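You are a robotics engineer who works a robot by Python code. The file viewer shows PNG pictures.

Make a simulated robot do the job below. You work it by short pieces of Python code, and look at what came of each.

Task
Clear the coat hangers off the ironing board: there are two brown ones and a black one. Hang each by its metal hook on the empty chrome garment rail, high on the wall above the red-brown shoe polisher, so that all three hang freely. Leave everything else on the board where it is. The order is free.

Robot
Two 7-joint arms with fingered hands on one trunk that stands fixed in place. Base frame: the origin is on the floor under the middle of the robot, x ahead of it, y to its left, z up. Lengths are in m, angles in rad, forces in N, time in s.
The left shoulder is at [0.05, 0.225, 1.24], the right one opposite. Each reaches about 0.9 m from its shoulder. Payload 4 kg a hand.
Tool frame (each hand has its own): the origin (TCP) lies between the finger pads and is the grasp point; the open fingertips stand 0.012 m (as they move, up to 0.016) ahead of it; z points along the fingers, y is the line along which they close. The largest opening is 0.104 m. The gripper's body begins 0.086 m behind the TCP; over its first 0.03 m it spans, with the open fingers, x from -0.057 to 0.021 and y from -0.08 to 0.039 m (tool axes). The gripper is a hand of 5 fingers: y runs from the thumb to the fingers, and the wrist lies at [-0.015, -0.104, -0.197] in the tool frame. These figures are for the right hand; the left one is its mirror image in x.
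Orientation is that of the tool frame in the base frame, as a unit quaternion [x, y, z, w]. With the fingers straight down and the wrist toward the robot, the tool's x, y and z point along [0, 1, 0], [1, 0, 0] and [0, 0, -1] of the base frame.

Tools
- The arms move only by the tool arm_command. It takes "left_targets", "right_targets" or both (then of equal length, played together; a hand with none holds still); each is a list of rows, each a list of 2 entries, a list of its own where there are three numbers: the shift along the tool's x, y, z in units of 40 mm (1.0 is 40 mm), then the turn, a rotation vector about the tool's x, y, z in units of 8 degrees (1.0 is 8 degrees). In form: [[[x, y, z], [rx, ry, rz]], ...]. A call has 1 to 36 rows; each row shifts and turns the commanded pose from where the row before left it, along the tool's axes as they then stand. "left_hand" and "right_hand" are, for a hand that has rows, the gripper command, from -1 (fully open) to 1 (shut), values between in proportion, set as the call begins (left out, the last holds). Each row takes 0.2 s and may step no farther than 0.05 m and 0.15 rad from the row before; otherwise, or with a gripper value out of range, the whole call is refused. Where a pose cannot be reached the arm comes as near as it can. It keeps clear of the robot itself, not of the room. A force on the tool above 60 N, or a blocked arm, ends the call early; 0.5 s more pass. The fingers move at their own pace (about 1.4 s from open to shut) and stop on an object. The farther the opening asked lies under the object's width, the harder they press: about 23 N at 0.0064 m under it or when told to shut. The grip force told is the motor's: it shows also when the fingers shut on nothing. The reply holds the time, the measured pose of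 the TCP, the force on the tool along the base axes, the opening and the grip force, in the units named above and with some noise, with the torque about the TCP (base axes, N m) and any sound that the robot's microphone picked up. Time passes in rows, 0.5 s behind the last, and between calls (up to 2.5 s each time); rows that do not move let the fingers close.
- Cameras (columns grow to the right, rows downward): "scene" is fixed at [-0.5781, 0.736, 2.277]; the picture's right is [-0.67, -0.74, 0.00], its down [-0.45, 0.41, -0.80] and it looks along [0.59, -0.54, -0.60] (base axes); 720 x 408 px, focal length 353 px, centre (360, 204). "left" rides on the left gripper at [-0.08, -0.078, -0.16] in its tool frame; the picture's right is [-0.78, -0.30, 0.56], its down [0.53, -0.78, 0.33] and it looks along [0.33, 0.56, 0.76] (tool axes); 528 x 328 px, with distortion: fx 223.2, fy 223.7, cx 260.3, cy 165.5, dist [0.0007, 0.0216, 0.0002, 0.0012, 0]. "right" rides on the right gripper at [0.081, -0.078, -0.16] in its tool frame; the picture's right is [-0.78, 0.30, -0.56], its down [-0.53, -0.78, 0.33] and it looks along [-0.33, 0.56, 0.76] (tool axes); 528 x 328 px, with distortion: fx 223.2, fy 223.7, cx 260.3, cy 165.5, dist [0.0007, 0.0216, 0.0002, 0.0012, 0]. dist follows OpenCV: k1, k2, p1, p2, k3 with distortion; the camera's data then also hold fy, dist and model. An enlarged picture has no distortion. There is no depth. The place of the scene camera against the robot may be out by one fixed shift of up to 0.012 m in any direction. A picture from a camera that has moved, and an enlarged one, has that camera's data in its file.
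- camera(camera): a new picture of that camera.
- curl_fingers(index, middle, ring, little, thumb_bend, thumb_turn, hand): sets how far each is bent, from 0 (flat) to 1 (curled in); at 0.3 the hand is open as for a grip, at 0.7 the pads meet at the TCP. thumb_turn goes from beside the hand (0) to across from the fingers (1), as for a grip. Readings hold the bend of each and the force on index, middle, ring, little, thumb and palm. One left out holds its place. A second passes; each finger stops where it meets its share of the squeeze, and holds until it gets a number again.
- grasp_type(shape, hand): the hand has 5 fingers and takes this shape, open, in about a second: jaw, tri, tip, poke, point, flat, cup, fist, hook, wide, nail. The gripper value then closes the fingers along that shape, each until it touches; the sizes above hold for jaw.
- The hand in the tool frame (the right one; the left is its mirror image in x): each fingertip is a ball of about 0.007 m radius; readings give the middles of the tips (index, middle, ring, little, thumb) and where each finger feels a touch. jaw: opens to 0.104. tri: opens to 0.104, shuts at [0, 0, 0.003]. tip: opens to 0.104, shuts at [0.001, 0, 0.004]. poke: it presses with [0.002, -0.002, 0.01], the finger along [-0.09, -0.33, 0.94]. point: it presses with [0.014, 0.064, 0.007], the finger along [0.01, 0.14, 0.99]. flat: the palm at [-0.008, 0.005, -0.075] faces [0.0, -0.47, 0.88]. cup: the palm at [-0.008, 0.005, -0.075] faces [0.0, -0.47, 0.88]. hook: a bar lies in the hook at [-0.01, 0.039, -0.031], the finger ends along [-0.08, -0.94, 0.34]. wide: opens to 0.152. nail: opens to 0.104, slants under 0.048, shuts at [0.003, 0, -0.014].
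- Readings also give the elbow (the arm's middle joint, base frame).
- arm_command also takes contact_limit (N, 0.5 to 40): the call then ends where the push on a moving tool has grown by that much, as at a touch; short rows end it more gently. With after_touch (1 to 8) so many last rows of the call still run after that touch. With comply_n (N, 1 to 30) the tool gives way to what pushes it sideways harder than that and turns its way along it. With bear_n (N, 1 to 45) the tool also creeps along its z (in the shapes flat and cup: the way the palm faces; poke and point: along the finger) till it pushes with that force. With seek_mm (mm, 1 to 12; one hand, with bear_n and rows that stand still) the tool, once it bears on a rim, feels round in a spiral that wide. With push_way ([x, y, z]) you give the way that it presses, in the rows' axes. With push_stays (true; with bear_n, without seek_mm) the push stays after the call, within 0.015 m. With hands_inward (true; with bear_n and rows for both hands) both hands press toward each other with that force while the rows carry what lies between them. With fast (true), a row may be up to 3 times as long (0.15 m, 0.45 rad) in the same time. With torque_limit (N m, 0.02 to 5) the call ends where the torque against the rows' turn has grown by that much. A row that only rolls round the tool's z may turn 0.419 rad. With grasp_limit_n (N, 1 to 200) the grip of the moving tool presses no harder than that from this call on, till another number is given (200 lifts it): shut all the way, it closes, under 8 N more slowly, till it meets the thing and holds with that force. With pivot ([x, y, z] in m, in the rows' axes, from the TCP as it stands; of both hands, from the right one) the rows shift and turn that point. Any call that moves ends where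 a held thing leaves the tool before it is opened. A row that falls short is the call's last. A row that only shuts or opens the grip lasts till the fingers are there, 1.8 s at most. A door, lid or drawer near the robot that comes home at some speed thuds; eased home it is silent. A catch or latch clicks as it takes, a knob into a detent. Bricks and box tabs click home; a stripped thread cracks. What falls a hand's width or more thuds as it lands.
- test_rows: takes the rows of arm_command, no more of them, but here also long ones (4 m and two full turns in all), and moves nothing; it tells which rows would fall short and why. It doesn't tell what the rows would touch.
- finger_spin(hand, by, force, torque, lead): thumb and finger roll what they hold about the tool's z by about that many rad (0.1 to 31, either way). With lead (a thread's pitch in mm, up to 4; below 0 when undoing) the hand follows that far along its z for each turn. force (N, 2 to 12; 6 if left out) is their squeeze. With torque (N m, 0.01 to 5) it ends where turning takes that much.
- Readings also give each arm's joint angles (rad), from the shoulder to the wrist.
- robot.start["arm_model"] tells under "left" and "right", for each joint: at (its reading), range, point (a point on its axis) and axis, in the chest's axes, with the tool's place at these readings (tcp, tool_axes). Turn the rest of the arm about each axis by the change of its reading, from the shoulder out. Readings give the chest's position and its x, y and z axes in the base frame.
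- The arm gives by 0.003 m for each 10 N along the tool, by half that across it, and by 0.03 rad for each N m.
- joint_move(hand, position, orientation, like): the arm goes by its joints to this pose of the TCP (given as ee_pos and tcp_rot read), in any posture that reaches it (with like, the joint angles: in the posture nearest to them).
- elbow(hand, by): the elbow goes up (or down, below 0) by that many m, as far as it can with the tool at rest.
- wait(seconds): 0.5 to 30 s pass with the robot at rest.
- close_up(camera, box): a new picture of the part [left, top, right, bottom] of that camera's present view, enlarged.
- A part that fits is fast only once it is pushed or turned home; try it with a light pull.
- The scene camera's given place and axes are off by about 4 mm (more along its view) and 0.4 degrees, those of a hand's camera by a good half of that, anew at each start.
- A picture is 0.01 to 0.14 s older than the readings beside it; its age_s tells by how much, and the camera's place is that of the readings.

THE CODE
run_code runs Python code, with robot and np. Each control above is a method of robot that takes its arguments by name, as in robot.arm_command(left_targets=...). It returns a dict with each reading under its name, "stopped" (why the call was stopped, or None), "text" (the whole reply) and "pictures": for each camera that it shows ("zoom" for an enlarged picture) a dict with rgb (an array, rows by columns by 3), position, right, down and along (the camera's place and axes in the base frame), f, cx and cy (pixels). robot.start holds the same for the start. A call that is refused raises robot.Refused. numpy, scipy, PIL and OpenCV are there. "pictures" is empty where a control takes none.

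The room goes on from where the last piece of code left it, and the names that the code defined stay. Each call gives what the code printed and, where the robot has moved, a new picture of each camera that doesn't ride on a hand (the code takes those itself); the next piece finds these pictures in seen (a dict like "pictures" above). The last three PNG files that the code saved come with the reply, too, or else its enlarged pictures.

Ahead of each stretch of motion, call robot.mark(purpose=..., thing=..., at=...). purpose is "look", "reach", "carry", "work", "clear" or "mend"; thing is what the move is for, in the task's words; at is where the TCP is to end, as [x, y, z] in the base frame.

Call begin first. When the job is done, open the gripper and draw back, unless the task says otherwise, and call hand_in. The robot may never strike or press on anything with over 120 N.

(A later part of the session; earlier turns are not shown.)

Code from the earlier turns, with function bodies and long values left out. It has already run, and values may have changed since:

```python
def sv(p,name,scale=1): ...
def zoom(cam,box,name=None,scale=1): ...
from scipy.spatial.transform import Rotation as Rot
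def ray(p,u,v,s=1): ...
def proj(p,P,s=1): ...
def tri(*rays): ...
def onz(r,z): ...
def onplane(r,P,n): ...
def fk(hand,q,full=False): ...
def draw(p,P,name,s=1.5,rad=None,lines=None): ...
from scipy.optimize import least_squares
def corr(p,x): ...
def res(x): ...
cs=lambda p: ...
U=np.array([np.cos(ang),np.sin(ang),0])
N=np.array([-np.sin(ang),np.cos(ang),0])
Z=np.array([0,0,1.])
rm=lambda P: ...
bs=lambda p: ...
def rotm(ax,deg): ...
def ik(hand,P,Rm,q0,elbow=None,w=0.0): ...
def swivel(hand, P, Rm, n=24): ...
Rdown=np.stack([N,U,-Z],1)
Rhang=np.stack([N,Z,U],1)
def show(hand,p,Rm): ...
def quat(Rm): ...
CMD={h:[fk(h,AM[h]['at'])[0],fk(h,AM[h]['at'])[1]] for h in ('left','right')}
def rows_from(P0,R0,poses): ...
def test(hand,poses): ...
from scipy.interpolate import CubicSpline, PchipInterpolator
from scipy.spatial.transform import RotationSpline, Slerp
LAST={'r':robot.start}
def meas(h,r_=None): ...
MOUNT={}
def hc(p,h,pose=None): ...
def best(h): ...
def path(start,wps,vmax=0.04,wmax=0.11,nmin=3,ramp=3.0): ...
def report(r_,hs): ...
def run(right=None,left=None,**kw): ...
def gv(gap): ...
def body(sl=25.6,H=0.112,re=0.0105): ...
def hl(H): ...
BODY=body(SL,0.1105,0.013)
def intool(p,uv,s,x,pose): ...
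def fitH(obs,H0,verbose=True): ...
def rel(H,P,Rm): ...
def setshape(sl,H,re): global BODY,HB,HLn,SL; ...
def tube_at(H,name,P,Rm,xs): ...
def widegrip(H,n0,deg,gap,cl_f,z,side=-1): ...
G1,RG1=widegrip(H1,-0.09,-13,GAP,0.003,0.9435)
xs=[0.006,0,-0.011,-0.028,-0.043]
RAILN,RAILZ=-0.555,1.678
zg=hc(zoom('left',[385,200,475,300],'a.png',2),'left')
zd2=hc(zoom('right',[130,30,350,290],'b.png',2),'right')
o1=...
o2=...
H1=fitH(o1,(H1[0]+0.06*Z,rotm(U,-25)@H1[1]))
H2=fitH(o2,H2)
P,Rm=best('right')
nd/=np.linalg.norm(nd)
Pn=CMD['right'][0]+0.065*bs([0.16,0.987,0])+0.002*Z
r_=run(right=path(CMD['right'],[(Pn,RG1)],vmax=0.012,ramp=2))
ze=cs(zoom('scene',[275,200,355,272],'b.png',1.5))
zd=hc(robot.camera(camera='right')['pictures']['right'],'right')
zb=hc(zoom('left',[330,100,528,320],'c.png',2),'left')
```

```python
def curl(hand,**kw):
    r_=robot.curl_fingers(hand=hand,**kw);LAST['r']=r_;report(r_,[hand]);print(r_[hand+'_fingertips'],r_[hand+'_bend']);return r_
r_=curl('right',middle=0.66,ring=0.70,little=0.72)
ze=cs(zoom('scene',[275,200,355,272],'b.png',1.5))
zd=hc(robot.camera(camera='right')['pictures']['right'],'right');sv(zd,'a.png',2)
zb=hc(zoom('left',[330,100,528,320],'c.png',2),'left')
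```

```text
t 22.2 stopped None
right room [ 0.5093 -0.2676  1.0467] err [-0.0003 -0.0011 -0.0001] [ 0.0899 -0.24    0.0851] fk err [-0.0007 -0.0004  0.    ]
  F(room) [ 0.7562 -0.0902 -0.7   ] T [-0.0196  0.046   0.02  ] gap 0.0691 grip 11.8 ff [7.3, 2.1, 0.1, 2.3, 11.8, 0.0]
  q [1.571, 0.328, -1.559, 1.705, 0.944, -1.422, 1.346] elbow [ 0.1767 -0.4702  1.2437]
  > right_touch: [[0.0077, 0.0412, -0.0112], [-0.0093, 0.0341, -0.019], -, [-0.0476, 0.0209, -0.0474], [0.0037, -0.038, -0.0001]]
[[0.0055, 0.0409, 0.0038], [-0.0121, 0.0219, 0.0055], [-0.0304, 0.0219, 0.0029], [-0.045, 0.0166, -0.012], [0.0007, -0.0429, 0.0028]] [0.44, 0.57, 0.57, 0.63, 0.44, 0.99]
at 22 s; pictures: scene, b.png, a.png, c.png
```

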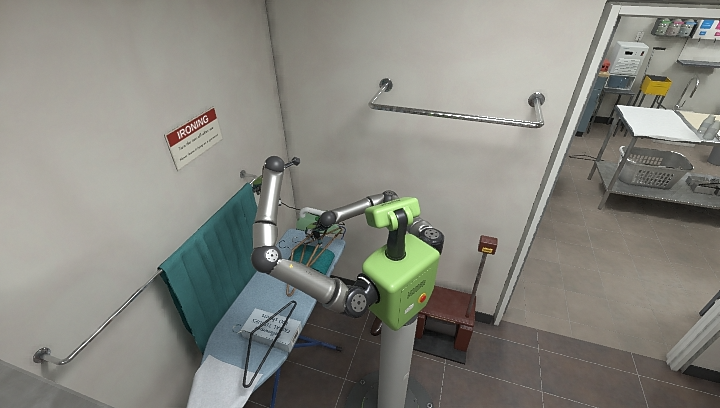

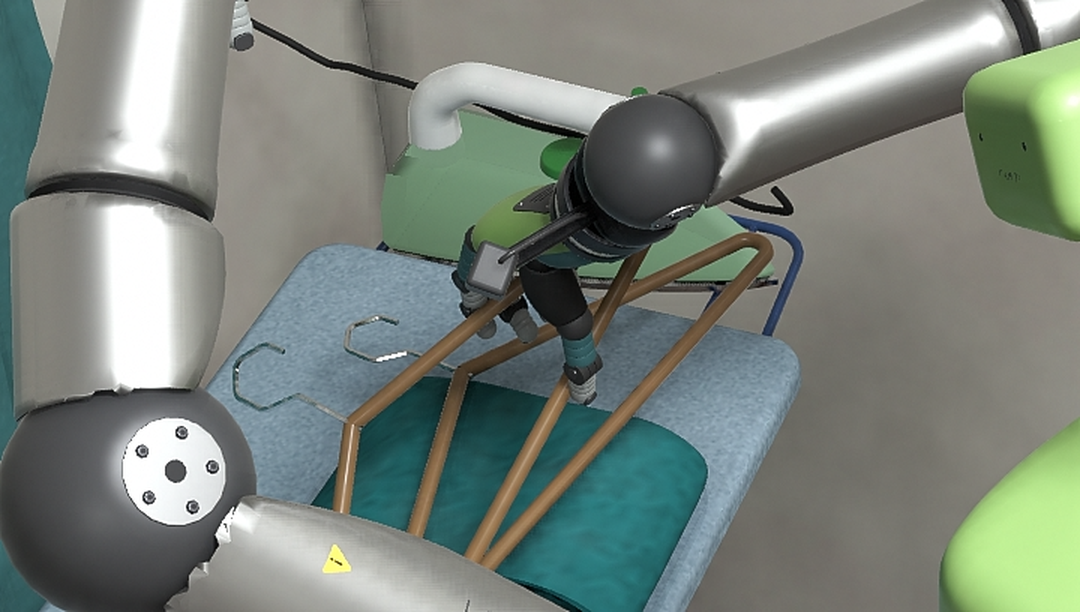

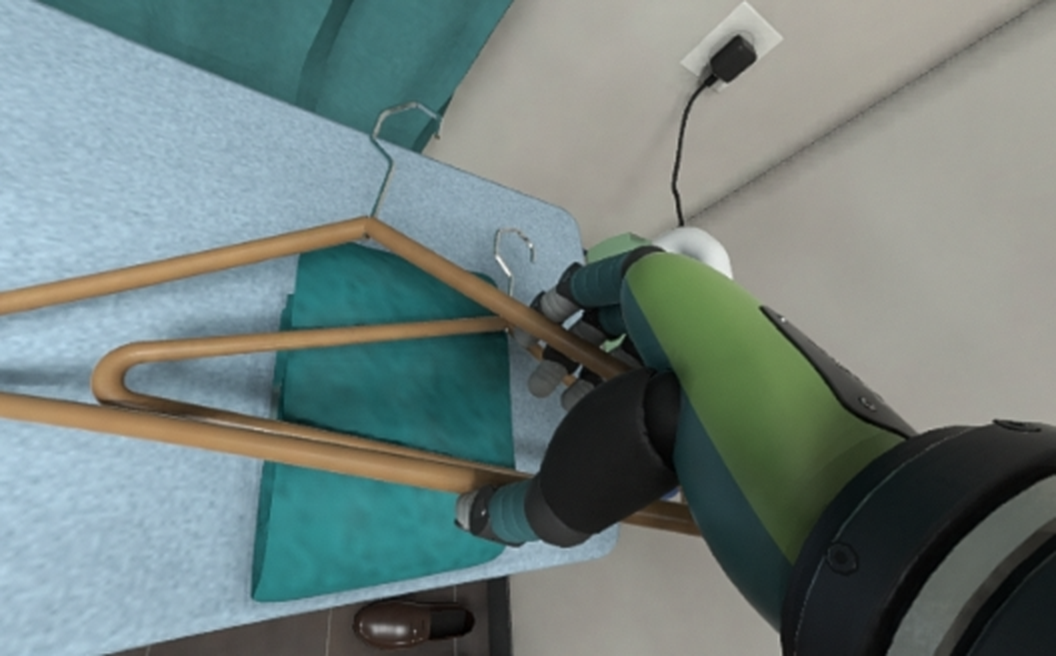

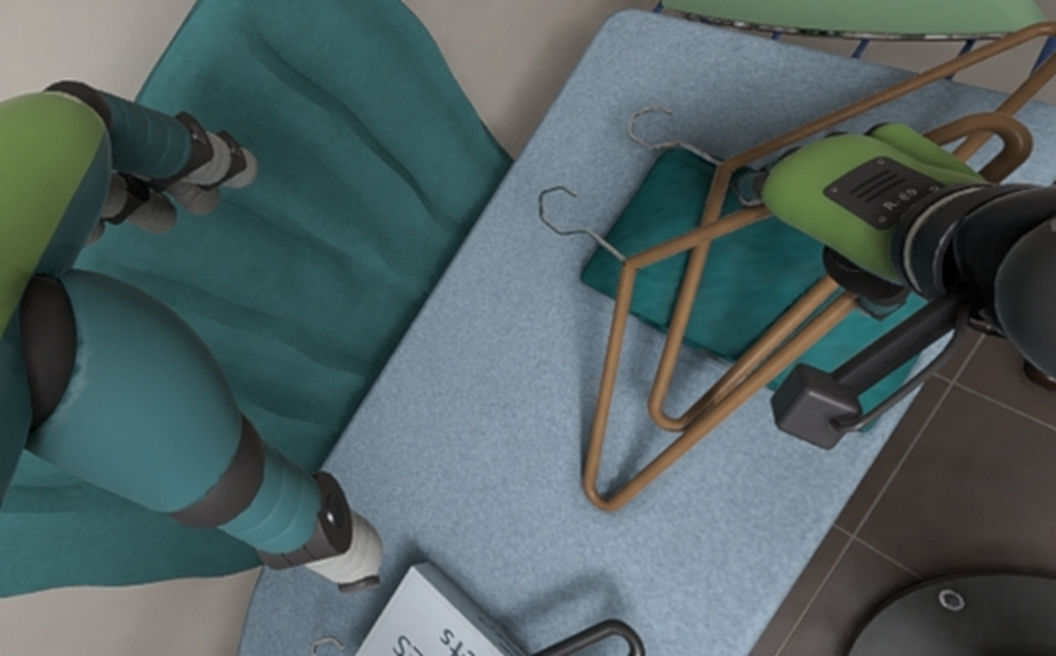

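```python
o1=[(zd,2,'apex',(367,227)),(zd,2,'neck',(391,161)),(zd,2,'h1',(374,136)),(zd,2,'top',(415,104)),(zd,2,'tip',(440,137)),(zd,2,'shP',(10,301)),(zd,2,'shM',(500,302)),(zd,2,'shM',(610,367)),(zd,2,'bar',(10,406)),(zd,2,'bar',(440,472)),(zd,2,'bar',(670,517)),
(zb,2,'endP',(607,505)),(zb,2,'bar',(760,378)),(zb,2,'shP',(605,400)),(zb,2,'apex',(629,266)),(zb,2,'tip',(576,198)),(zb,2,'neck',(587,232)),(zb,2,'endM',(1020,135)),
(ze,1.5,'apex',(353,424)),(ze,1.5,'tip',(284,351)),(ze,1.5,'neck',(298,395)),(ze,1.5,'bar',(482,553)),(ze,1.5,'bar',(620,290)),(ze,1.5,'shP',(346,505)),(ze,1.5,'shM',(430,359))]
H1=fitH(o1,(H1[0]+0.065*N,H1[1]))
P,Rm=best('right');REL=rel(H1,P,Rm);print(REL)
def hand_for(H,REL):
    Rm=H[1]@REL[1].T; return H[0]-Rm@REL[0],Rm
def hang_pose(u,n_rail,h_rail,yaw=0,roll=0):
    # rail centre at (n_rail,h_rail) in hanger coordinates
    Rh=rotm(Z,yaw)@rotm(U,roll)@Rhang
    return bs([u,RAILN,RAILZ])-Rh@np.array([n_rail,h_rail,0]),Rh
for yaw in (0,-10):
    Pp,Rp=hand_for(hang_pose(0.235,0,0.076,yaw),REL); print('wrist',rm(Pp+Rp@[-0.015,-0.104,-0.197]),'cam',rm(Pp+Rp@MOUNT['right']['position']))
    show('right',rm(Pp),Rp)
```

```text
apex [ 0.6071 -0.2103  1.0091] n [ 0.2327  0.7851 -0.574 ] h [ 0.97   -0.2301  0.0786] rms mm 1.21 max 4.77
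(array([0.0941, 0.0635, 0.0373]), array([[ 0.8102,  0.2147, -0.5454],
       [-0.1319,  0.9734,  0.1873],
       [ 0.5711, -0.0798,  0.817 ]]))
wrist [ 0.0717 -0.7551  1.4342] cam [ 0.0536 -0.6596  1.4768]
right [ 0.2439 -0.6442  1.523 ] D 0.586
    -60.0 [ 1.59  0.3   0.95  1.19  1.17 -1.82 -0.37] [ 0.16 -0.49  1.26]
    -60.0 [ 1.59  0.3   0.95  1.19 -1.97  1.82  2.77] [ 0.16 -0.49  1.26]
    -30.0 [ 1.38  0.5   0.59  1.19  1.61 -1.53 -0.31] [ 0.1  -0.52  1.2 ]
    -30.0 [ 1.38  0.5   0.59  1.19 -1.53  1.53  2.83] [ 0.1  -0.52  1.2 ]
    0.0 [ 1.24  0.76  0.23  1.19  2.06 -1.24 -0.39] [ 0.02 -0.55  1.18]
    0.0 [ 1.24  0.76  0.23  1.19 -1.08  1.24  2.75] [ 0.02 -0.55  1.18]
    30.0 [ 1.23  1.04 -0.2   1.19  2.59 -1.02 -0.62] [-0.07 -0.57  1.2 ]
    30.0 [ 1.24  1.04 -0.21  1.19 -0.55  1.02  2.52] [-0.07 -0.57  1.2 ]
    60.0 [ 1.65  1.28 -1.03  1.19  0.07  0.95  2.18] [-0.13 -0.56  1.26]
    90.0 [ 2.58  1.24 -2.37  1.19  0.68  1.06  1.85] [-0.16 -0.54  1.34]
    180.0 [ 2.64  0.45  2.47  1.19 -1.07 -1.88 -1.45] [-0.01 -0.44  1.5 ]
wrist [ 0.0394 -0.7237  1.4342] cam [ 0.0382 -0.6265  1.4768]
right [ 0.2283 -0.6443  1.523 ] D 0.551
    -60.0 [ 1.56  0.27  0.95  1.38  1.09 -1.79 -0.35] [ 0.16 -0.48  1.25]
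    -60.0 [ 1.56  0.27  0.95  1.38 -2.05  1.79  2.8 ] [ 0.16 -0.48  1.25]
    -30.0 [ 1.31  0.5   0.63  1.38  1.5  -1.46 -0.26] [ 0.1  -0.52  1.18]
    -30.0 [ 1.31  0.5   0.63  1.38 -1.64  1.46  2.89] [ 0.1  -0.52  1.18]
    0.0 [ 1.13  0.79  0.32  1.38  1.91 -1.13 -0.3 ] [ 0.   -0.55  1.15]
    0.0 [ 1.13  0.79  0.32  1.38 -1.23  1.13  2.84] [ 0.   -0.55  1.15]
    30.0 [ 1.05  1.1  -0.03  1.38  2.44 -0.85 -0.53] [-0.1  -0.56  1.18]
    30.0 [ 1.05  1.1  -0.03  1.38 -0.7   0.85  2.61] [-0.1  -0.56  1.18]
    60.0 [ 1.5   1.4  -0.88  1.38  0.02  0.73  2.15] [-0.17 -0.55  1.25]
    90.0 [-0.13  1.85  0.36  1.38  0.74  0.86  1.71] [-0.21 -0.53  1.34]
    120.0 [-0.04  2.17 -0.13  1.38  1.26  1.15  1.49] [-0.19 -0.49  1.44]
    150.0 [-0.18  2.48 -0.45  1.38  1.67  1.48  1.46] [-0.12 -0.44  1.5 ]
    180.0 [ 2.75  0.39  2.38  1.38 -1.07 -1.81 -1.59] [-0.03 -0.41  1.53]
at 22 s; pictures: none, as the robot has not moved
```

```python
def seg_pts(L,step=0.01):
    out=[]
    for a,b in zip(L[:-1],L[1:]):
        k=max(1,int(np.linalg.norm(b-a)/step)); out+= [a+(b-a)*i/k for i in range(k)]
    return np.array(out+[L[-1]])
def hpts(H,step=0.01): return np.vstack([seg_pts(x,step) for x in hl(H)])
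def dbox(p,lo,hi): return np.linalg.norm(np.maximum(0,np.maximum(np.array(lo)-p,p-np.array(hi))),axis=1)
def dseg(p,a,b):
    t=np.clip((p-a)@(b-a)/((b-a)@(b-a)),0,1); return np.linalg.norm(p-a-np.outer(t,b-a),axis=1)
OTHERS={}
def clear(P,rad,robotbody=True):
    p=rm(P); d={}
    d['board']=dbox(p,[0.42,-0.49,0.85],[0.79,0.75,0.878]);d['towel']=dbox(p,[0.43,-0.35,0.87],[0.66,-0.185,0.935]);d['iron']=dbox(p,[0.45,-0.64,0.85],[0.76,-0.51,1.0])
    d['box']=dbox(p,[0.41,0.115,0.87],[0.65,0.24,0.937]);d['wall']=p[:,1]+0.845
    d['rail']=np.minimum(dseg(p,np.array([-0.414,RAILN,RAILZ]),np.array([0.307,RAILN,RAILZ])),dseg(p,np.array([0.307,-0.85,RAILZ]),np.array([0.307,RAILN,RAILZ])))-0.0125
    d['polisher']=dbox(p,[-0.41,-0.70,0],[-0.29,-0.55,1.03])
    if robotbody:
        d['chest']=dbox(P,[-0.12,-0.28,0.98],[0.12,0.28,1.36]);d['head']=dbox(P,[-0.05,-0.13,1.36],[0.12,0.13,1.58])
    for k,H in OTHERS.items():
        Q=hpts(H); d[k]=np.linalg.norm(P[:,None]-Q[None],axis=2).min(1)-0.0055
    return {k:float((v-rad).min()) for k,v in d.items()}
HANDP=np.array([[0,0.05,0],[-0.028,0.05,0],[0,-0.05,0],[0.006,0.05,-0.035],[-0.04,0.045,-0.04],[0.005,0.03,-0.08],[-0.04,0.025,-0.09],[0,-0.045,-0.05],[-0.01,-0.03,-0.1],[-0.015,-0.05,-0.13],[-0.015,-0.104,-0.197],[0.081,-0.078,-0.16],[0.04,-0.08,-0.165]])
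HANDR=np.array([0.009,0.009,0.009,0.011,0.011,0.017,0.017,0.02,0.035,0.04,0.04,0.022,0.015])
def check(hand,ps,REL=None,q0=None,thr=0.04):
    q=np.array(q0 if q0 is not None else LAST['r'][hand+'_joint angles']); sg=np.array([1 if hand=='right' else -1,1,1])
    for i,(P,Rm) in enumerate(ps):
        q,ep,er,pp=ik(hand,P,Rm,q)
        arm=seg_pts([pp[1],pp[3],pp[5]],0.03)
        s='%d tcp %s el %s q %s'%(i,np.round(rm(P),2),np.round(rm(pp[3]),2),np.round(q,1))
        if ep>0.003: s+=' IKFAIL %.3f'%ep
        for nm,c in (('hand',clear(P+(HANDP*sg)@Rm.T,HANDR)),('arm',clear(arm,0.05,False))):
            s+=''.join(' %s-%s %.3f'%(nm,k,v) for k,v in c.items() if v<thr)
        if REL is not None:
            Q=hpts((P+Rm@REL[0],Rm@REL[1])); c=clear(Q,0.0055); c['ownarm']=float(np.linalg.norm(Q[:,None]-arm[None],axis=2).min()-0.055)
            s+=''.join(' H-%s %.3f'%(k,v) for k,v in c.items() if v<thr)
        print(s)
    return q
H2=(bs([0.6023,-0.336,0.9393]),rotm(Z,-10)@Rdown)
OTHERS={'brown2':H2,'black':(bs([0.5872,0.2385,0.942]),Rdown.copy())}
P0,R0_=CMD['right']; nax=H1[1][:,0]
print(rm(rotm(nax,-50)@H1[1][:,1]))
W1=(P0+0.045*Z,rotm(nax,-6)@R0_)
W2=(bs([0.47,-0.30,1.18]),rotm(U,8)@rotm(nax,-50)@R0_)
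psA=path(CMD['right'],[W1,W2],vmax=0.03,wmax=0.09)
qA=check('right',psA,REL)
PRE=hand_for(hang_pose(0.235,-0.065,0.045,-7),REL)
Rmid=Slerp([0,1],Rot.from_matrix([W2[1],PRE[1]]))(0.6).as_matrix()
psB=path(W2,[(bs([0.34,-0.45,1.38]),Rmid),PRE])
check('right',psB,REL,qA)
test('right',psA+psB)
```

```text
[0.6774 0.2926 0.6749]
0 tcp [ 0.51 -0.27  1.06] el [ 0.17 -0.47  1.24] q [ 1.6  0.3 -1.6  1.7  0.9 -1.4  1.3] H-board 0.011 H-brown2 0.010
1 tcp [ 0.51 -0.27  1.08] el [ 0.17 -0.48  1.25] q [ 1.6  0.3 -1.5  1.7  0.9 -1.4  1.3] H-board 0.029 H-brown2 0.023
2 tcp [ 0.51 -0.27  1.11] el [ 0.16 -0.48  1.26] q [ 1.6  0.4 -1.5  1.8  0.9 -1.4  1.3]
3 tcp [ 0.51 -0.27  1.13] el [ 0.15 -0.49  1.27] q [ 1.7  0.4 -1.5  1.8  0.9 -1.4  1.3]
4 tcp [ 0.5  -0.27  1.14] el [ 0.14 -0.5   1.27] q [ 1.7  0.5 -1.5  1.9  0.9 -1.3  1.3]
5 tcp [ 0.5  -0.28  1.16] el [ 0.12 -0.51  1.27] q [ 1.7  0.5 -1.5  2.   0.8 -1.2  1.3]
6 tcp [ 0.49 -0.28  1.16] el [ 0.1  -0.52  1.26] q [ 1.6  0.6 -1.5  2.   0.7 -1.2  1.3]
7 tcp [ 0.49 -0.28  1.17] el [ 0.08 -0.53  1.25] q [ 1.6  0.6 -1.4  2.1  0.7 -1.1  1.3]
8 tcp [ 0.48 -0.29  1.17] el [ 0.07 -0.54  1.24] q [ 1.6  0.7 -1.4  2.1  0.6 -1.   1.3]
9 tcp [ 0.48 -0.29  1.18] el [ 0.05 -0.55  1.23] q [ 1.5  0.8 -1.4  2.1  0.5 -0.9  1.3]
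10 tcp [ 0.47 -0.3   1.18] el [ 0.03 -0.56  1.23] q [ 1.5  0.8 -1.4  2.2  0.5 -0.9  1.3]
11 tcp [ 0.47 -0.3   1.18] el [ 0.03 -0.56  1.22] q [ 1.5  0.8 -1.4  2.2  0.4 -0.8  1.3]
0 tcp [ 0.46 -0.31  1.19] el [ 0.01 -0.56  1.22] q [ 1.5  0.9 -1.4  2.2  0.4 -0.8  1.3]
1 tcp [ 0.45 -0.32  1.21] el [-0.01 -0.57  1.23] q [ 1.5  0.9 -1.4  2.2  0.5 -0.7  1.3]
2 tcp [ 0.43 -0.34  1.23] el [-0.05 -0.57  1.23] q [ 1.5  1.  -1.3  2.2  0.5 -0.6  1.3]
3 tcp [ 0.42 -0.36  1.26] el [-0.08 -0.57  1.24] q [ 1.5  1.1 -1.3  2.2  0.5 -0.5  1.3]
4 tcp [ 0.4  -0.38  1.28] el [-0.11 -0.57  1.24] q [ 1.6  1.2 -1.3  2.2  0.6 -0.4  1.2]
5 tcp [ 0.38 -0.4   1.31] el [-0.14 -0.56  1.25] q [ 1.6  1.3 -1.4  2.2  0.7 -0.2  1.2]
6 tcp [ 0.37 -0.42  1.34] el [-0.16 -0.56  1.26] q [ 1.8  1.4 -1.5  2.1  0.9 -0.1  1.1]
7 tcp [ 0.35 -0.44  1.36] el [-0.17 -0.56  1.24] q [ 1.4  1.4 -1.   2.1  1.8 -0.1  0.1]
8 tcp [ 0.33 -0.46  1.39] el [-0.17 -0.55  1.22] q [ 1.1  1.4 -0.6  2.   2.2 -0.2 -0.3]
9 tcp [ 0.32 -0.48  1.42] el [-0.17 -0.55  1.21] q [ 1.   1.4 -0.4  2.   2.4 -0.3 -0.4]
10 tcp [ 0.3  -0.5   1.45] el [-0.17 -0.55  1.2 ] q [ 0.9  1.3 -0.3  1.9  2.5 -0.4 -0.5]
11 tcp [ 0.29 -0.52  1.47] el [-0.16 -0.56  1.2 ] q [ 0.9  1.3 -0.2  1.8  2.5 -0.5 -0.5]
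12 tcp [ 0.27 -0.54  1.5 ] el [-0.15 -0.56  1.2 ] q [ 1.   1.3 -0.2  1.7  2.5 -0.5 -0.5]
13 tcp [ 0.26 -0.56  1.53] el [-0.13 -0.56  1.2 ] q [ 1.1  1.2 -0.2  1.6  2.6 -0.6 -0.5]
14 tcp [ 0.25 -0.57  1.54] el [-0.12 -0.56  1.2 ] q [ 1.1  1.2 -0.2  1.6  2.6 -0.6 -0.5] H-rail 0.037
15 tcp [ 0.24 -0.58  1.55] el [-0.12 -0.57  1.2 ] q [ 1.2  1.2 -0.2  1.5  2.6 -0.7 -0.5] H-rail 0.033
every row is in reach
right fingertips at the last pose, as now bent (base frame): [[0.504, -0.378, 1.595], [0.516, -0.384, 1.572], [0.53, -0.396, 1.569], [0.532, -0.416, 1.562], [0.49, -0.377, 1.512]]
at 22 s; pictures: scene
```

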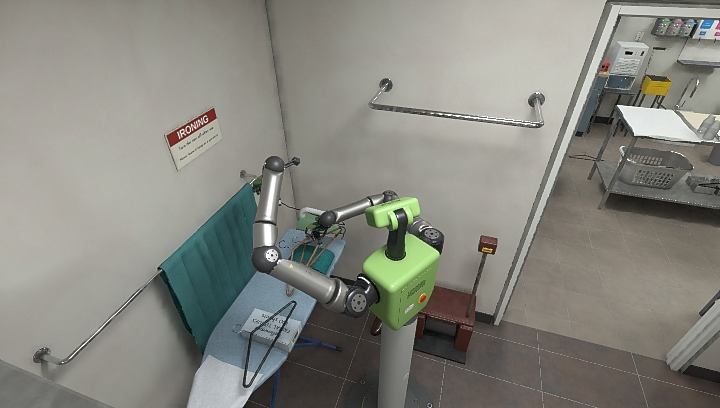

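```python
robot.mark(purpose='carry',thing='upper brown coat hanger',at=[float(v) for v in hand_for(hang_pose(0.235,0,0.076,-7),REL)[0]])
r_=run(right=psA)
print(r_['right_fingertips'],r_['right_bend'])
ze=cs(zoom('scene',[270,170,380,290],'b.png',1.5))
zd=hc(robot.camera(camera='right')['pictures']['right'],'right')
P,Rm=best('right');draw(zd,None,'a.png',2,lines=hl((P+Rm@REL[0],Rm@REL[1])))
```

```text
t 25.1 stopped None
right room [ 0.4695 -0.3     1.1791] err [-0.0005  0.     -0.0009] [-0.0189  0.1401 -0.0594] fk err [-0.0005  0.0001  0.0003]
  F(room) [-0.3964  0.1134 -1.2   ] T [-0.0223  0.0013  0.    ] gap 0.0689 grip 11.4 ff [6.7, 2.1, 0.1, 2.5, 11.8, 0.0]
  q [1.499, 0.833, -1.422, 2.178, 0.419, -0.812, 1.286] elbow [ 0.0271 -0.5569  1.2246]
  > right_touch: [[0.0087, 0.0415, -0.012], [-0.0093, 0.0344, -0.0193], -, [-0.0488, 0.02, -0.0469], [0.0026, -0.0374, 0.0013]]
  > right joints allow a turn about the tool's z of: [2.094, -5.76]
[[0.0055, 0.0409, 0.0038], [-0.0128, 0.0211, 0.0054], [-0.029, 0.0201, 0.0023], [-0.0445, 0.0149, -0.0122], [0.002, -0.0417, 0.004]] [0.45, 0.57, 0.59, 0.65, 0.44, 0.99]
at 25 s; pictures: scene, b.png, a.png
```

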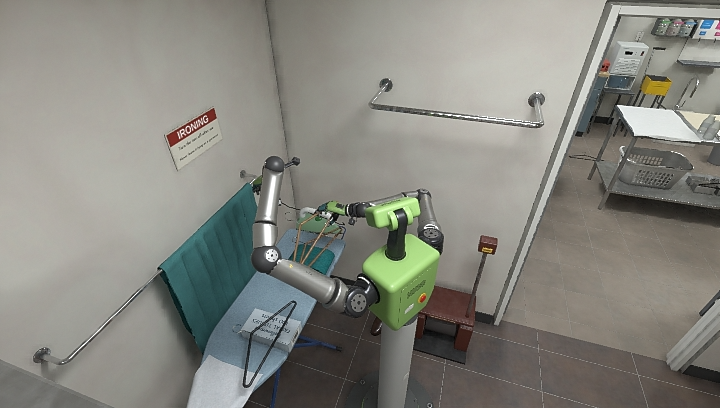

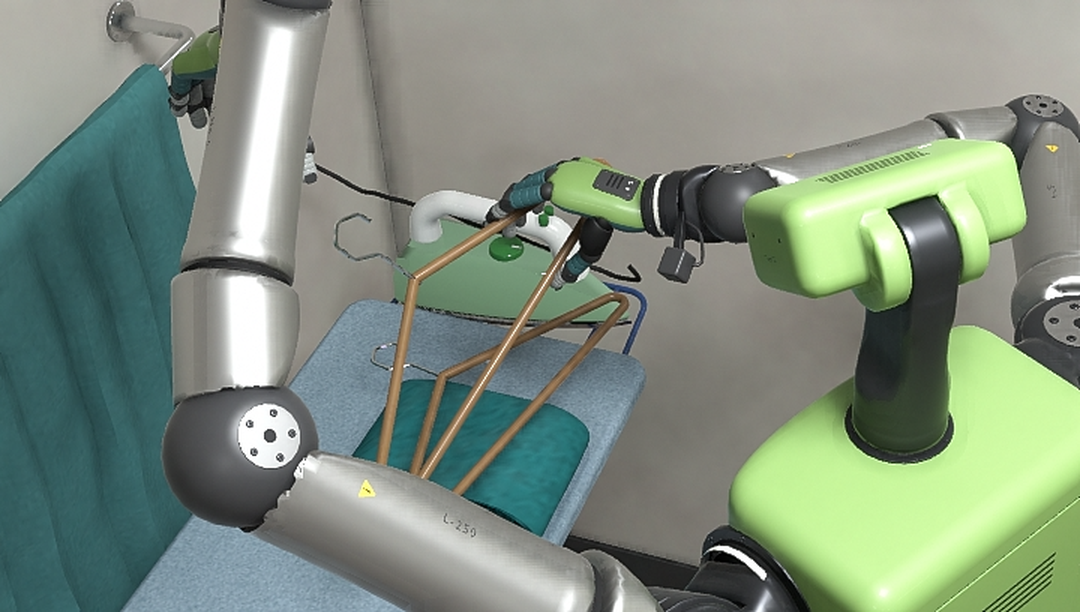

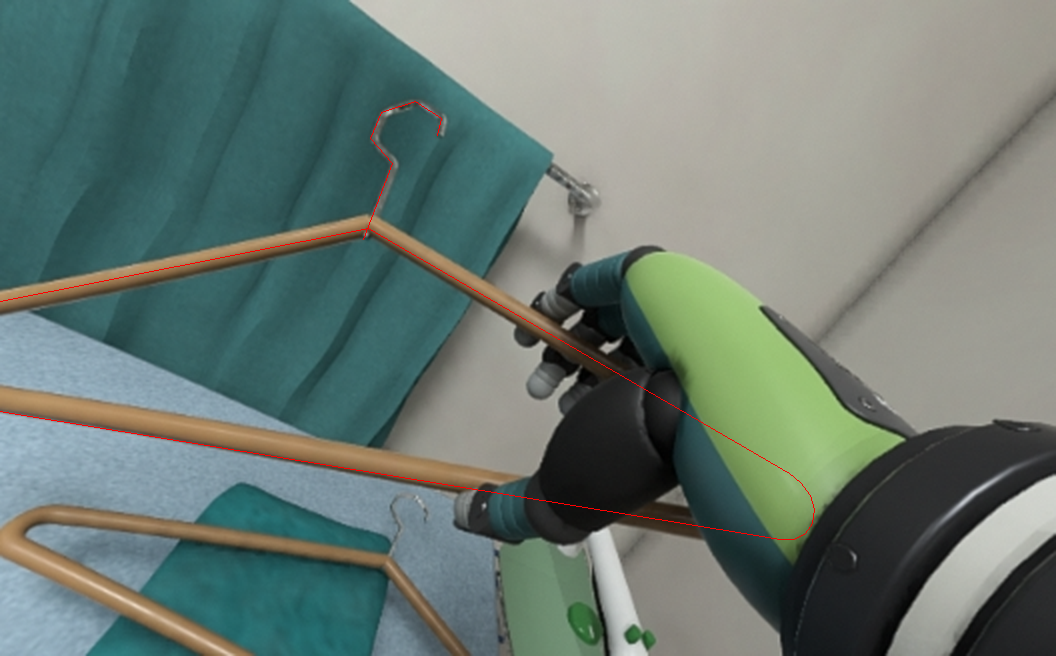

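```python
def qtrack(hand,ps,q0=None):
    q=np.array(q0 if q0 is not None else LAST['r'][hand+'_joint angles']);Q=[q];E=[]
    for P,Rm in ps:
        q,ep,er,pp=ik(hand,P,Rm,q);Q.append(q);E.append(ep)
    Q=np.array(Q);return Q,max(E)
for mid,f,yw in (([0.38,-0.50,1.32],0.5,0),([0.38,-0.50,1.32],0.5,12),([0.40,-0.48,1.34],0.4,15),([0.40,-0.52,1.32],0.35,10),([0.40,-0.45,1.36],0.35,20)):
    Rmid=rotm(Z,yw)@Slerp([0,1],Rot.from_matrix([W2[1],PRE[1]]))(f).as_matrix()
    ps=path(CMD['right'],[(bs(mid),Rmid),PRE]);Q,e=qtrack('right',ps)
    print(mid,f,yw,len(ps),'min|q6|',np.abs(Q[:,5]).min().round(2),'max dq',np.abs(np.diff(Q,axis=0)).max().round(2),np.round(Q[-1],2),e)
```

```text
[0.38, -0.5, 1.32] 0.5 0 16 min|q6| 0.03 max dq 0.22 [ 2.49  1.41 -1.95  1.53  0.34  0.62  2.  ] 6.3735868100195e-06
[0.38, -0.5, 1.32] 0.5 12 16 min|q6| 0.11 max dq 0.34 [ 2.59  1.4  -2.07  1.53  0.38  0.63  1.97] 6.712444605261429e-06
[0.4, -0.48, 1.34] 0.4 15 16 min|q6| 0.15 max dq 1.0 [ 1.25  1.28 -0.42  1.53  2.77 -0.63 -0.63] 1.9770961450810726e-05
[0.4, -0.52, 1.32] 0.35 10 17 min|q6| 0.19 max dq 0.67 [ 1.29  1.31 -0.49  1.53  2.83 -0.62 -0.68] 2.1705849033044424e-05
[0.4, -0.45, 1.36] 0.35 20 16 min|q6| 0.21 max dq 0.69 [ 1.29  1.31 -0.49  1.53  2.83 -0.62 -0.68] 1.4536306338017412e-05
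at 25 s; pictures: none, as the robot has not moved
```

```python
r_=robot.elbow(hand='right',by=-0.12);LAST['r']=r_;report(r_,['right'])
Rmid=Slerp([0,1],Rot.from_matrix([W2[1],PRE[1]]))(0.6).as_matrix()
psB=path(CMD['right'],[(bs([0.35,-0.45,1.37]),Rmid),PRE])
Q,e=qtrack('right',psB);print('min|q6|',np.abs(Q[:,5]).min().round(2),'max dq',np.abs(np.diff(Q,axis=0)).max().round(2),np.round(Q[-1],2),e)
check('right',psB,REL)
t_=test('right',psB)
if np.abs(np.diff(Q,axis=0)).max()<0.35 and 'every row' in t_['text']:
    r_=run(right=psB)
    print(r_['right_fingertips'],r_['right_bend'])
    ze=cs(zoom('scene',[370,75,470,165],'b.png',1.5))
    zd=hc(robot.camera(camera='right')['pictures']['right'],'right')
    P,Rm=best('right');RAIL=[bs([u,RAILN,RAILZ]) for u in np.linspace(0.1,0.307,10)]+[bs([0.307,-0.85,RAILZ])]
    draw(zd,None,'a.png',2,lines=hl((P+Rm@REL[0],Rm@REL[1]))+[RAIL])
```

```text
t 26.3 stopped None
right room [ 0.47   -0.301   1.1805] err [-0.     -0.001   0.0005] [ 0.1273  0.181  -0.038 ] fk err [-0.0001  0.0001 -0.001 ]
  F(room) [ 0.4098  0.1098 -1.3   ] T [-0.0396  0.0113  0.    ] gap 0.0688 grip 11.6 ff [6.6, 2.1, 0.0, 2.3, 11.6, 0.0]
  q [1.031, 0.677, -0.876, 2.175, 0.522, -0.991, 0.836] elbow [ 0.0441 -0.5237  1.1058]
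  > right_touch: [[0.0083, 0.0417, -0.0117], [-0.0085, 0.0338, -0.0209], -, [-0.0489, 0.0203, -0.0469], [0.0027, -0.0384, 0.0016]]
min|q6| 0.27 max dq 0.36 [ 1.11  1.04 -0.01  1.53  2.25 -0.79 -0.3 ] 9.20524435422388e-06
0 tcp [ 0.46 -0.31  1.19] el [ 0.03 -0.53  1.11] q [ 1.   0.7 -0.9  2.2  0.5 -1.   0.8]
1 tcp [ 0.45 -0.32  1.21] el [ 0.01 -0.54  1.12] q [ 1.   0.8 -0.8  2.2  0.6 -0.9  0.8]
2 tcp [ 0.44 -0.34  1.23] el [-0.02 -0.55  1.13] q [ 1.   0.9 -0.8  2.2  0.7 -0.8  0.8]
3 tcp [ 0.42 -0.36  1.26] el [-0.05 -0.56  1.14] q [ 1.   1.  -0.7  2.2  0.8 -0.7  0.8]
4 tcp [ 0.4  -0.38  1.28] el [-0.08 -0.56  1.16] q [ 1.   1.1 -0.7  2.2  0.9 -0.5  0.7]
5 tcp [ 0.39 -0.4   1.31] el [-0.11 -0.56  1.18] q [ 1.   1.2 -0.7  2.2  1.1 -0.4  0.7]
6 tcp [ 0.37 -0.42  1.34] el [-0.13 -0.56  1.19] q [ 1.   1.2 -0.7  2.1  1.3 -0.3  0.5]
7 tcp [ 0.35 -0.44  1.36] el [-0.14 -0.56  1.18] q [ 0.9  1.2 -0.5  2.1  1.7 -0.3  0.1]
8 tcp [ 0.34 -0.46  1.39] el [-0.14 -0.56  1.16] q [ 0.8  1.2 -0.3  2.   1.9 -0.4 -0.1]
9 tcp [ 0.32 -0.48  1.42] el [-0.13 -0.55  1.15] q [ 0.8  1.2 -0.1  2.   2.  -0.5 -0.2]
10 tcp [ 0.31 -0.5   1.44] el [-0.12 -0.55  1.15] q [ 0.8  1.1 -0.1  1.9  2.1 -0.5 -0.2]
11 tcp [ 0.29 -0.52  1.47] el [-0.11 -0.56  1.15] q [ 0.9  1.1 -0.   1.8  2.2 -0.6 -0.2]
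12 tcp [ 0.27 -0.54  1.5 ] el [-0.1  -0.56  1.16] q [ 0.9  1.1 -0.   1.7  2.2 -0.7 -0.3]
13 tcp [ 0.26 -0.56  1.53] el [-0.08 -0.56  1.17] q [ 1.   1.1 -0.   1.6  2.2 -0.7 -0.3]
14 tcp [ 0.25 -0.57  1.54] el [-0.08 -0.56  1.17] q [ 1.1  1.  -0.   1.6  2.2 -0.8 -0.3] H-rail 0.036
15 tcp [ 0.24 -0.58  1.55] el [-0.07 -0.57  1.18] q [ 1.1  1.  -0.   1.5  2.3 -0.8 -0.3] H-rail 0.033
every row is in reach
right fingertips at the last pose, as now bent (base frame): [[0.504, -0.378, 1.595], [0.516, -0.384, 1.571], [0.528, -0.396, 1.567], [0.532, -0.416, 1.56], [0.489, -0.375, 1.512]]
at 26 s; pictures: scene
```

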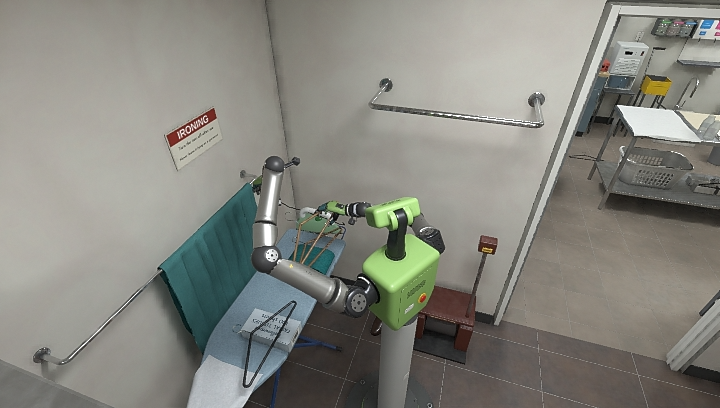

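```python
psB=path(CMD['right'],[(bs([0.35,-0.45,1.37]),Rmid),PRE],vmax=0.034)
r_=run(right=psB)
print(r_['right_fingertips'],r_['right_bend'])
ze=cs(zoom('scene',[370,75,470,165],'b.png',1.5))
zd=hc(robot.camera(camera='right')['pictures']['right'],'right')
P,Rm=best('right');RAIL=[bs([u,RAILN,RAILZ]) for u in np.linspace(0.1,0.307,10)]+[bs([0.307,-0.85,RAILZ])]
draw(zd,None,'a.png',2,lines=hl((P+Rm@REL[0],Rm@REL[1]))+[RAIL])
zd2=hc(zoom('right',[150,0,350,125],'c.png',2),'right')
```

```text
t 30.4 stopped None
right room [ 0.2398 -0.5807  1.5551] err [-0.0011 -0.0006  0.0011] [-0.1236 -0.1796  0.1501] fk err [-0.      0.0003  0.0006]
  F(room) [-0.1536 -1.066  -0.6   ] T [-0.0679  0.0623  0.02  ] gap 0.0686 grip 10.9 ff [6.1, 1.8, 0.1, 2.5, 11.5, 0.0]
  q [1.126, 1.122, -0.119, 1.536, 2.398, -0.717, -0.38] elbow [-0.0975 -0.5662  1.1876]
  > right_touch: [[0.0091, 0.0415, -0.0126], [-0.0086, 0.0337, -0.0195], -, [-0.0486, 0.0201, -0.0468], [0.0036, -0.0376, 0.001]]
  > right joints allow a turn about the tool's z of: [3.142, -1.571]
[[0.0056, 0.0403, 0.0027], [-0.0128, 0.0211, 0.0054], [-0.029, 0.0201, 0.0023], [-0.0445, 0.0149, -0.0122], [0.002, -0.0417, 0.004]] [0.45, 0.58, 0.59, 0.65, 0.44, 0.99]
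at 30 s; pictures: scene, b.png, a.png, c.png
```

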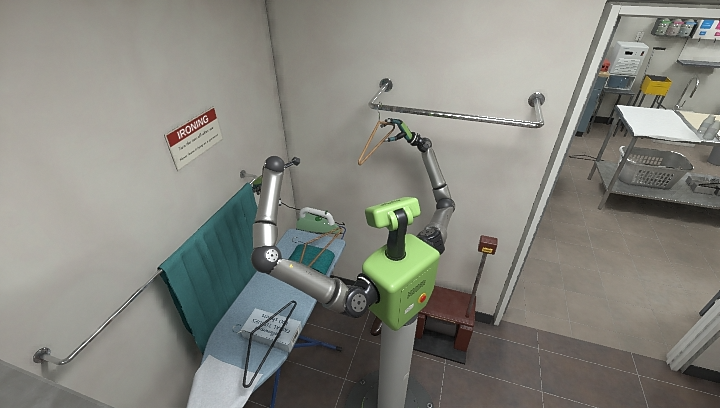

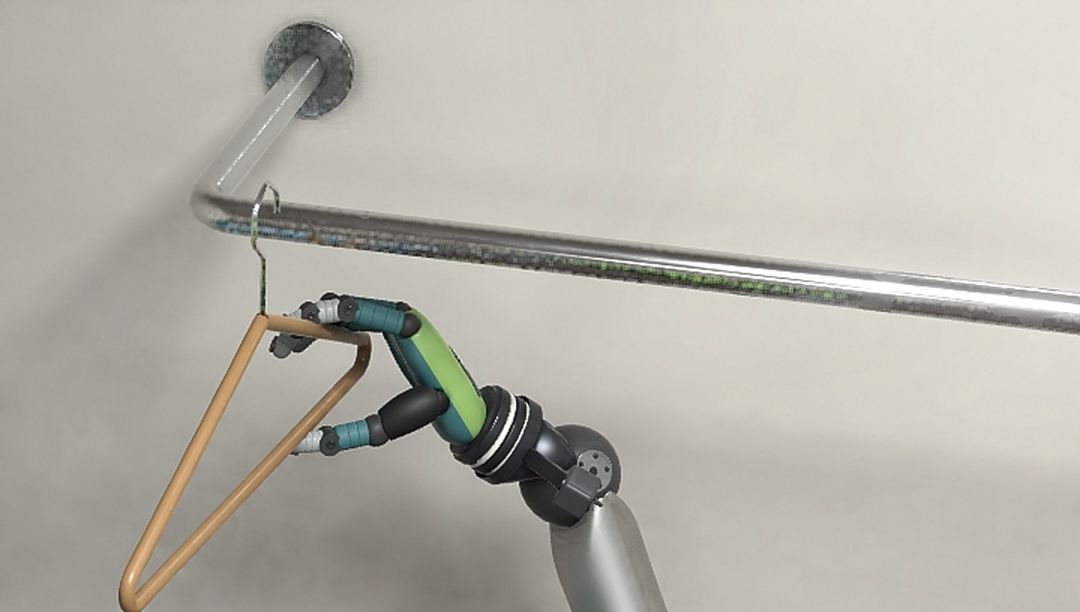

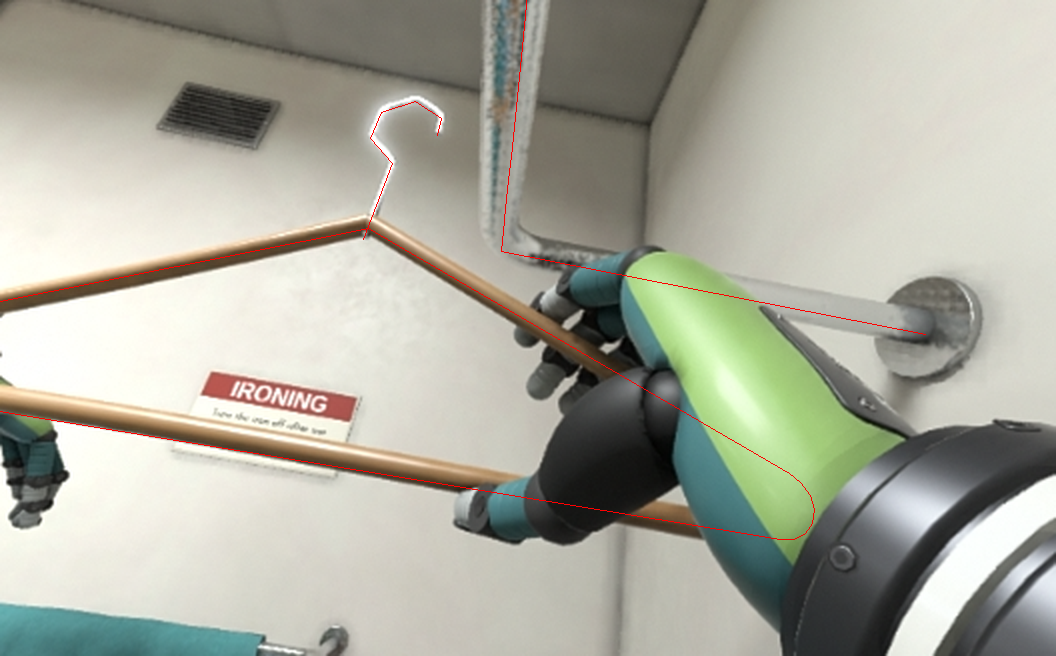

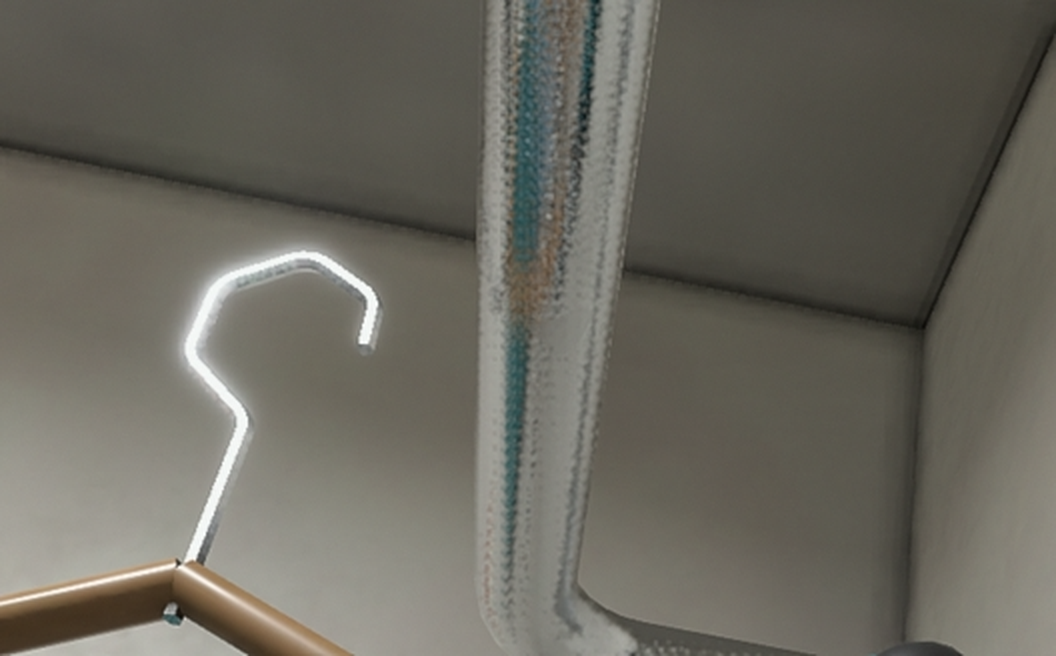

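```python
ze2=cs(zoom('scene',[365,95,405,125],'a.png',1.5))
zd3=hc(zoom('right',[170,35,275,125],'b.png',2),'right')
```

```text
at 30 s; pictures: a.png, b.png
```

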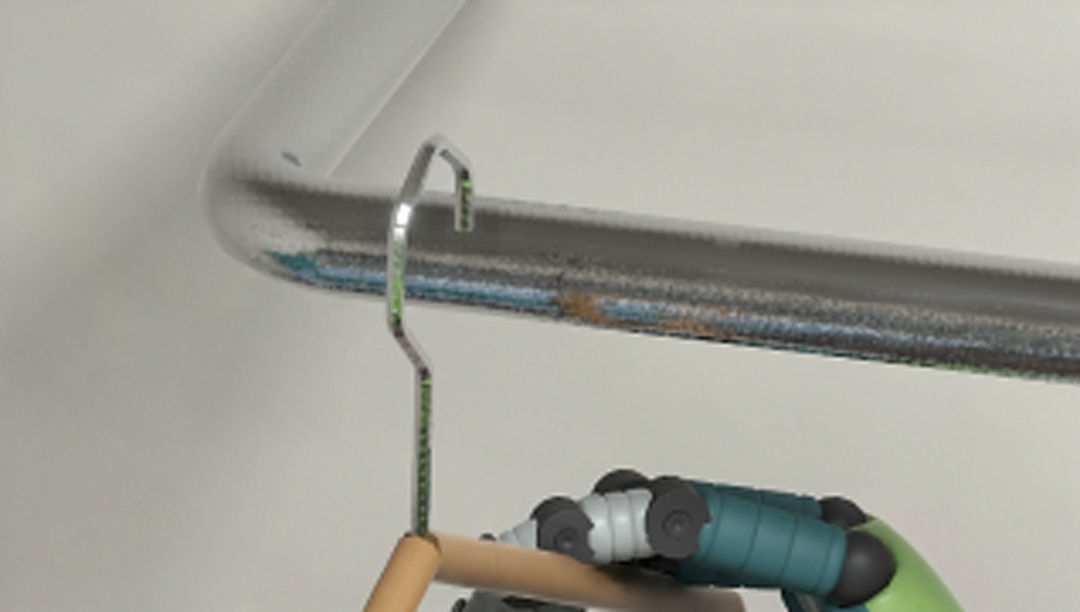

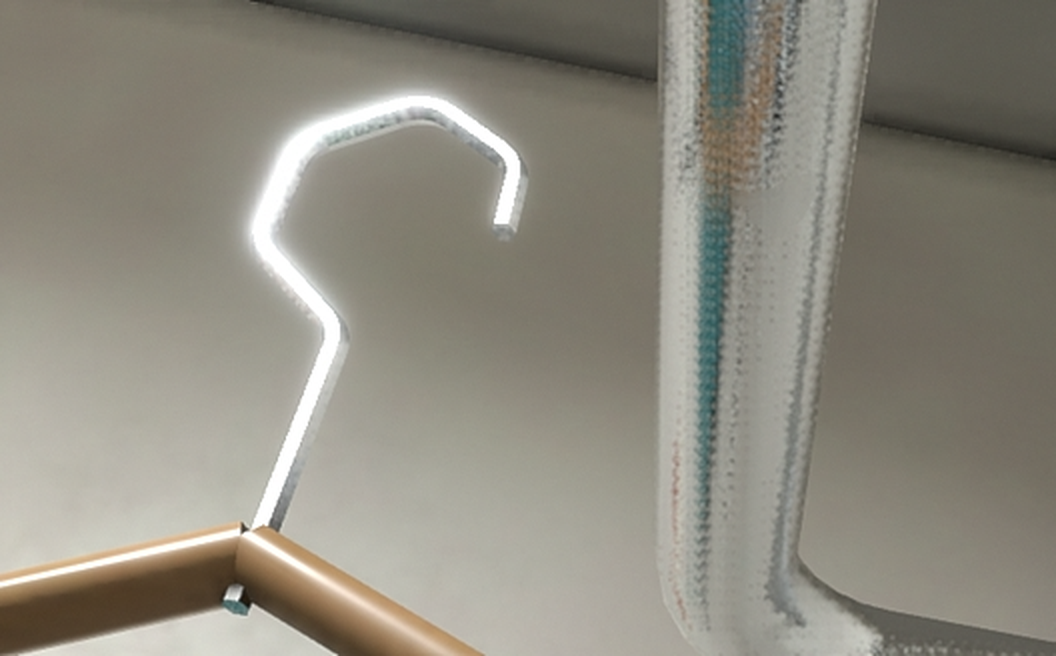

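```python
def fitrail(edges,x0=None):
    def f(x):
        a=bs([0,x[0],x[1]]);out=[]
        for p,s,uv in edges:
            o,d=ray(p,*uv,s);n=np.cross(U,d);n/=np.linalg.norm(n);out.append(abs((a-o)@n)-x[2])
        return np.array(out)/0.001
    s=least_squares(f,x0 or [RAILN+0.003,RAILZ,0.012],x_scale=1e-3);print('rail N,z,r',s.x,'res',s.fun.round(2));return s.x
ed=[(zd3,2,(658,20)),(zd3,2,(657,500)),(zd3,2,(876,20)),(zd3,2,(803,500)),(zd2,2,(482,5)),(zd2,2,(661,5)),(ze2,1.5,(520,203)),(ze2,1.5,(520,315)),(ze2,1.5,(1050,262)),(ze2,1.5,(1050,382))]
xr=fitrail(ed)
hk={'neck':((335,335),(423,373)),'h1':((264,237),(395,326)),'h2':((305,145),(399,215)),'top':((426,107),(437,140)),'h4':((516,170),(464,174)),'tip':((505,232),(464,230)),'apex':((245,560),(421,553))}
for k,(a,b) in hk.items():
    P_,e=tri(ray(zd3,*a,2),ray(ze2,*b,1.5));print(k,rm(P_),e, 'rel rail',rm(P_)[1:]-xr[:2])
ob=[(zd3,2,k,a) for k,(a,b) in hk.items()]+[(ze2,1.5,k,b) for k,(a,b) in hk.items()]+[(zd,2,'shP',(10,299)),(zd,2,'shM',(500,301)),(zd,2,'bar',(10,400)),(zd,2,'bar',(440,471)),(ze,1.5,'shP',(170,490)),(ze,1.5,'bar',(200,535)),(ze,1.5,'endM',(363,350))]
P,Rm=best('right');H1=fitH(ob,(P+Rm@REL[0],Rm@REL[1]));print(rel(H1,P,Rm))
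```

```text
rail N,z,r [-0.5514  1.6788  0.012 ] res [ 0.43 -0.59  0.12 -0.16  0.1  -0.02 -0.1  -0.45  0.15  0.51]
neck [ 0.2433 -0.4903  1.6777] [0.0012 0.0012] rel rail [ 0.0611 -0.0011]
h1 [ 0.245  -0.4739  1.6947] [0.0017 0.0017] rel rail [0.0775 0.0159]
h2 [ 0.2457 -0.4743  1.7173] [0.0004 0.0004] rel rail [0.0771 0.0385]
top [ 0.2426 -0.4917  1.7273] [0.0003 0.0003] rel rail [0.0597 0.0485]
h4 [ 0.2405 -0.5091  1.7144] [0.0011 0.0011] rel rail [0.0423 0.0356]
tip [ 0.2405 -0.5105  1.7016] [0.001 0.001] rel rail [0.0409 0.0228]
apex [ 0.243  -0.4899  1.6365] [0.0005 0.0005] rel rail [ 0.0615 -0.0423]
apex [ 0.2438 -0.4904  1.6356] n [0.1284 0.9916 0.0132] h [-0.0099 -0.012   0.9999] rms mm 0.94 max 2.31
(array([0.0944, 0.0651, 0.0384]), array([[ 0.8107,  0.2115, -0.546 ],
       [-0.1211,  0.9729,  0.197 ],
       [ 0.5728, -0.0936,  0.8143]]))
at 30 s; pictures: none, as the robot has not moved
```

```python
RAILN,RAILZ,RAILR=xr
def rail_in(H):
    a=bs([0,RAILN,RAILZ]); t=((H[0]-a)@H[1][:,2])/(U@H[1][:,2]); return H[1].T@(a+t*U-H[0])
def thread_path(H,P0,R0_,way,step=0.005):
    r0=rail_in(H)[:2]; W=np.array([r0]+way); L=np.concatenate([[0],np.cumsum(np.linalg.norm(np.diff(W,axis=0),axis=1))])
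    f=PchipInterpolator(L,W); n=int(np.ceil(L[-1]/step)); out=[]
    for s in np.linspace(0,L[-1],n+1)[1:]:
        d=f(s)-r0; out.append((P0-H[1][:,0]*d[0]-H[1][:,1]*d[1],R0_))
    return out
WAY=[(-0.034,0.0445),(-0.019,0.0478),(-0.0098,0.0552),(-0.0025,0.0632),(0,0.071),(0,0.0755)]
print(rail_in(H1))
ps=thread_path(H1,*CMD['right'],WAY)
r_=run(right=ps,contact_limit=3)
print(r_['right_fingertips'])
ze2=cs(zoom('scene',[365,90,410,130],'a.png',1.5))
zd3=hc(zoom('right',[150,20,290,135],'b.png',2),'right')
```

```text
[-0.061  0.044  0.   ]
t 34.4 stopped stopped in row 16 (right hand): the force on the tool changed by as much as was asked; the commanded pose now lies on the row's line, as far along as the tool got
right room [ 0.2329 -0.6387  1.5237] err [-0.0002  0.0004  0.0003] [-0.0097 -0.0792 -0.0402] fk err [ 0.0002 -0.0004 -0.0003]
  F(room) [-0.3062  0.8696  0.5   ] T [-0.0196  0.046  -0.04  ] gap 0.0683 grip 11.9 ff [7.1, 2.1, 0.0, 2.4, 11.6, 0.1]
  q [1.087, 1.072, -0.044, 1.349, 2.445, -0.89, -0.527] elbow [-0.0856 -0.5683  1.1805]
  > right_touch: [[0.0091, 0.0405, -0.0119], [-0.009, 0.0336, -0.0195], -, [-0.0491, 0.0195, -0.0471], [0.0023, -0.0383, 0.0014]]
  > right joints allow a turn about the tool's z of: [2.793, -1.222]
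  > stopped in row 16 (right hand): the force on the tool changed by as much as was asked; the commanded pose now lies on the row's line, as far along as the tool got
[[0.0064, 0.0413, 0.0023], [-0.0128, 0.0211, 0.0054], [-0.029, 0.0201, 0.0023], [-0.0445, 0.0149, -0.0122], [0.0015, -0.042, 0.0047]]
at 34 s; pictures: scene, a.png, b.png
```

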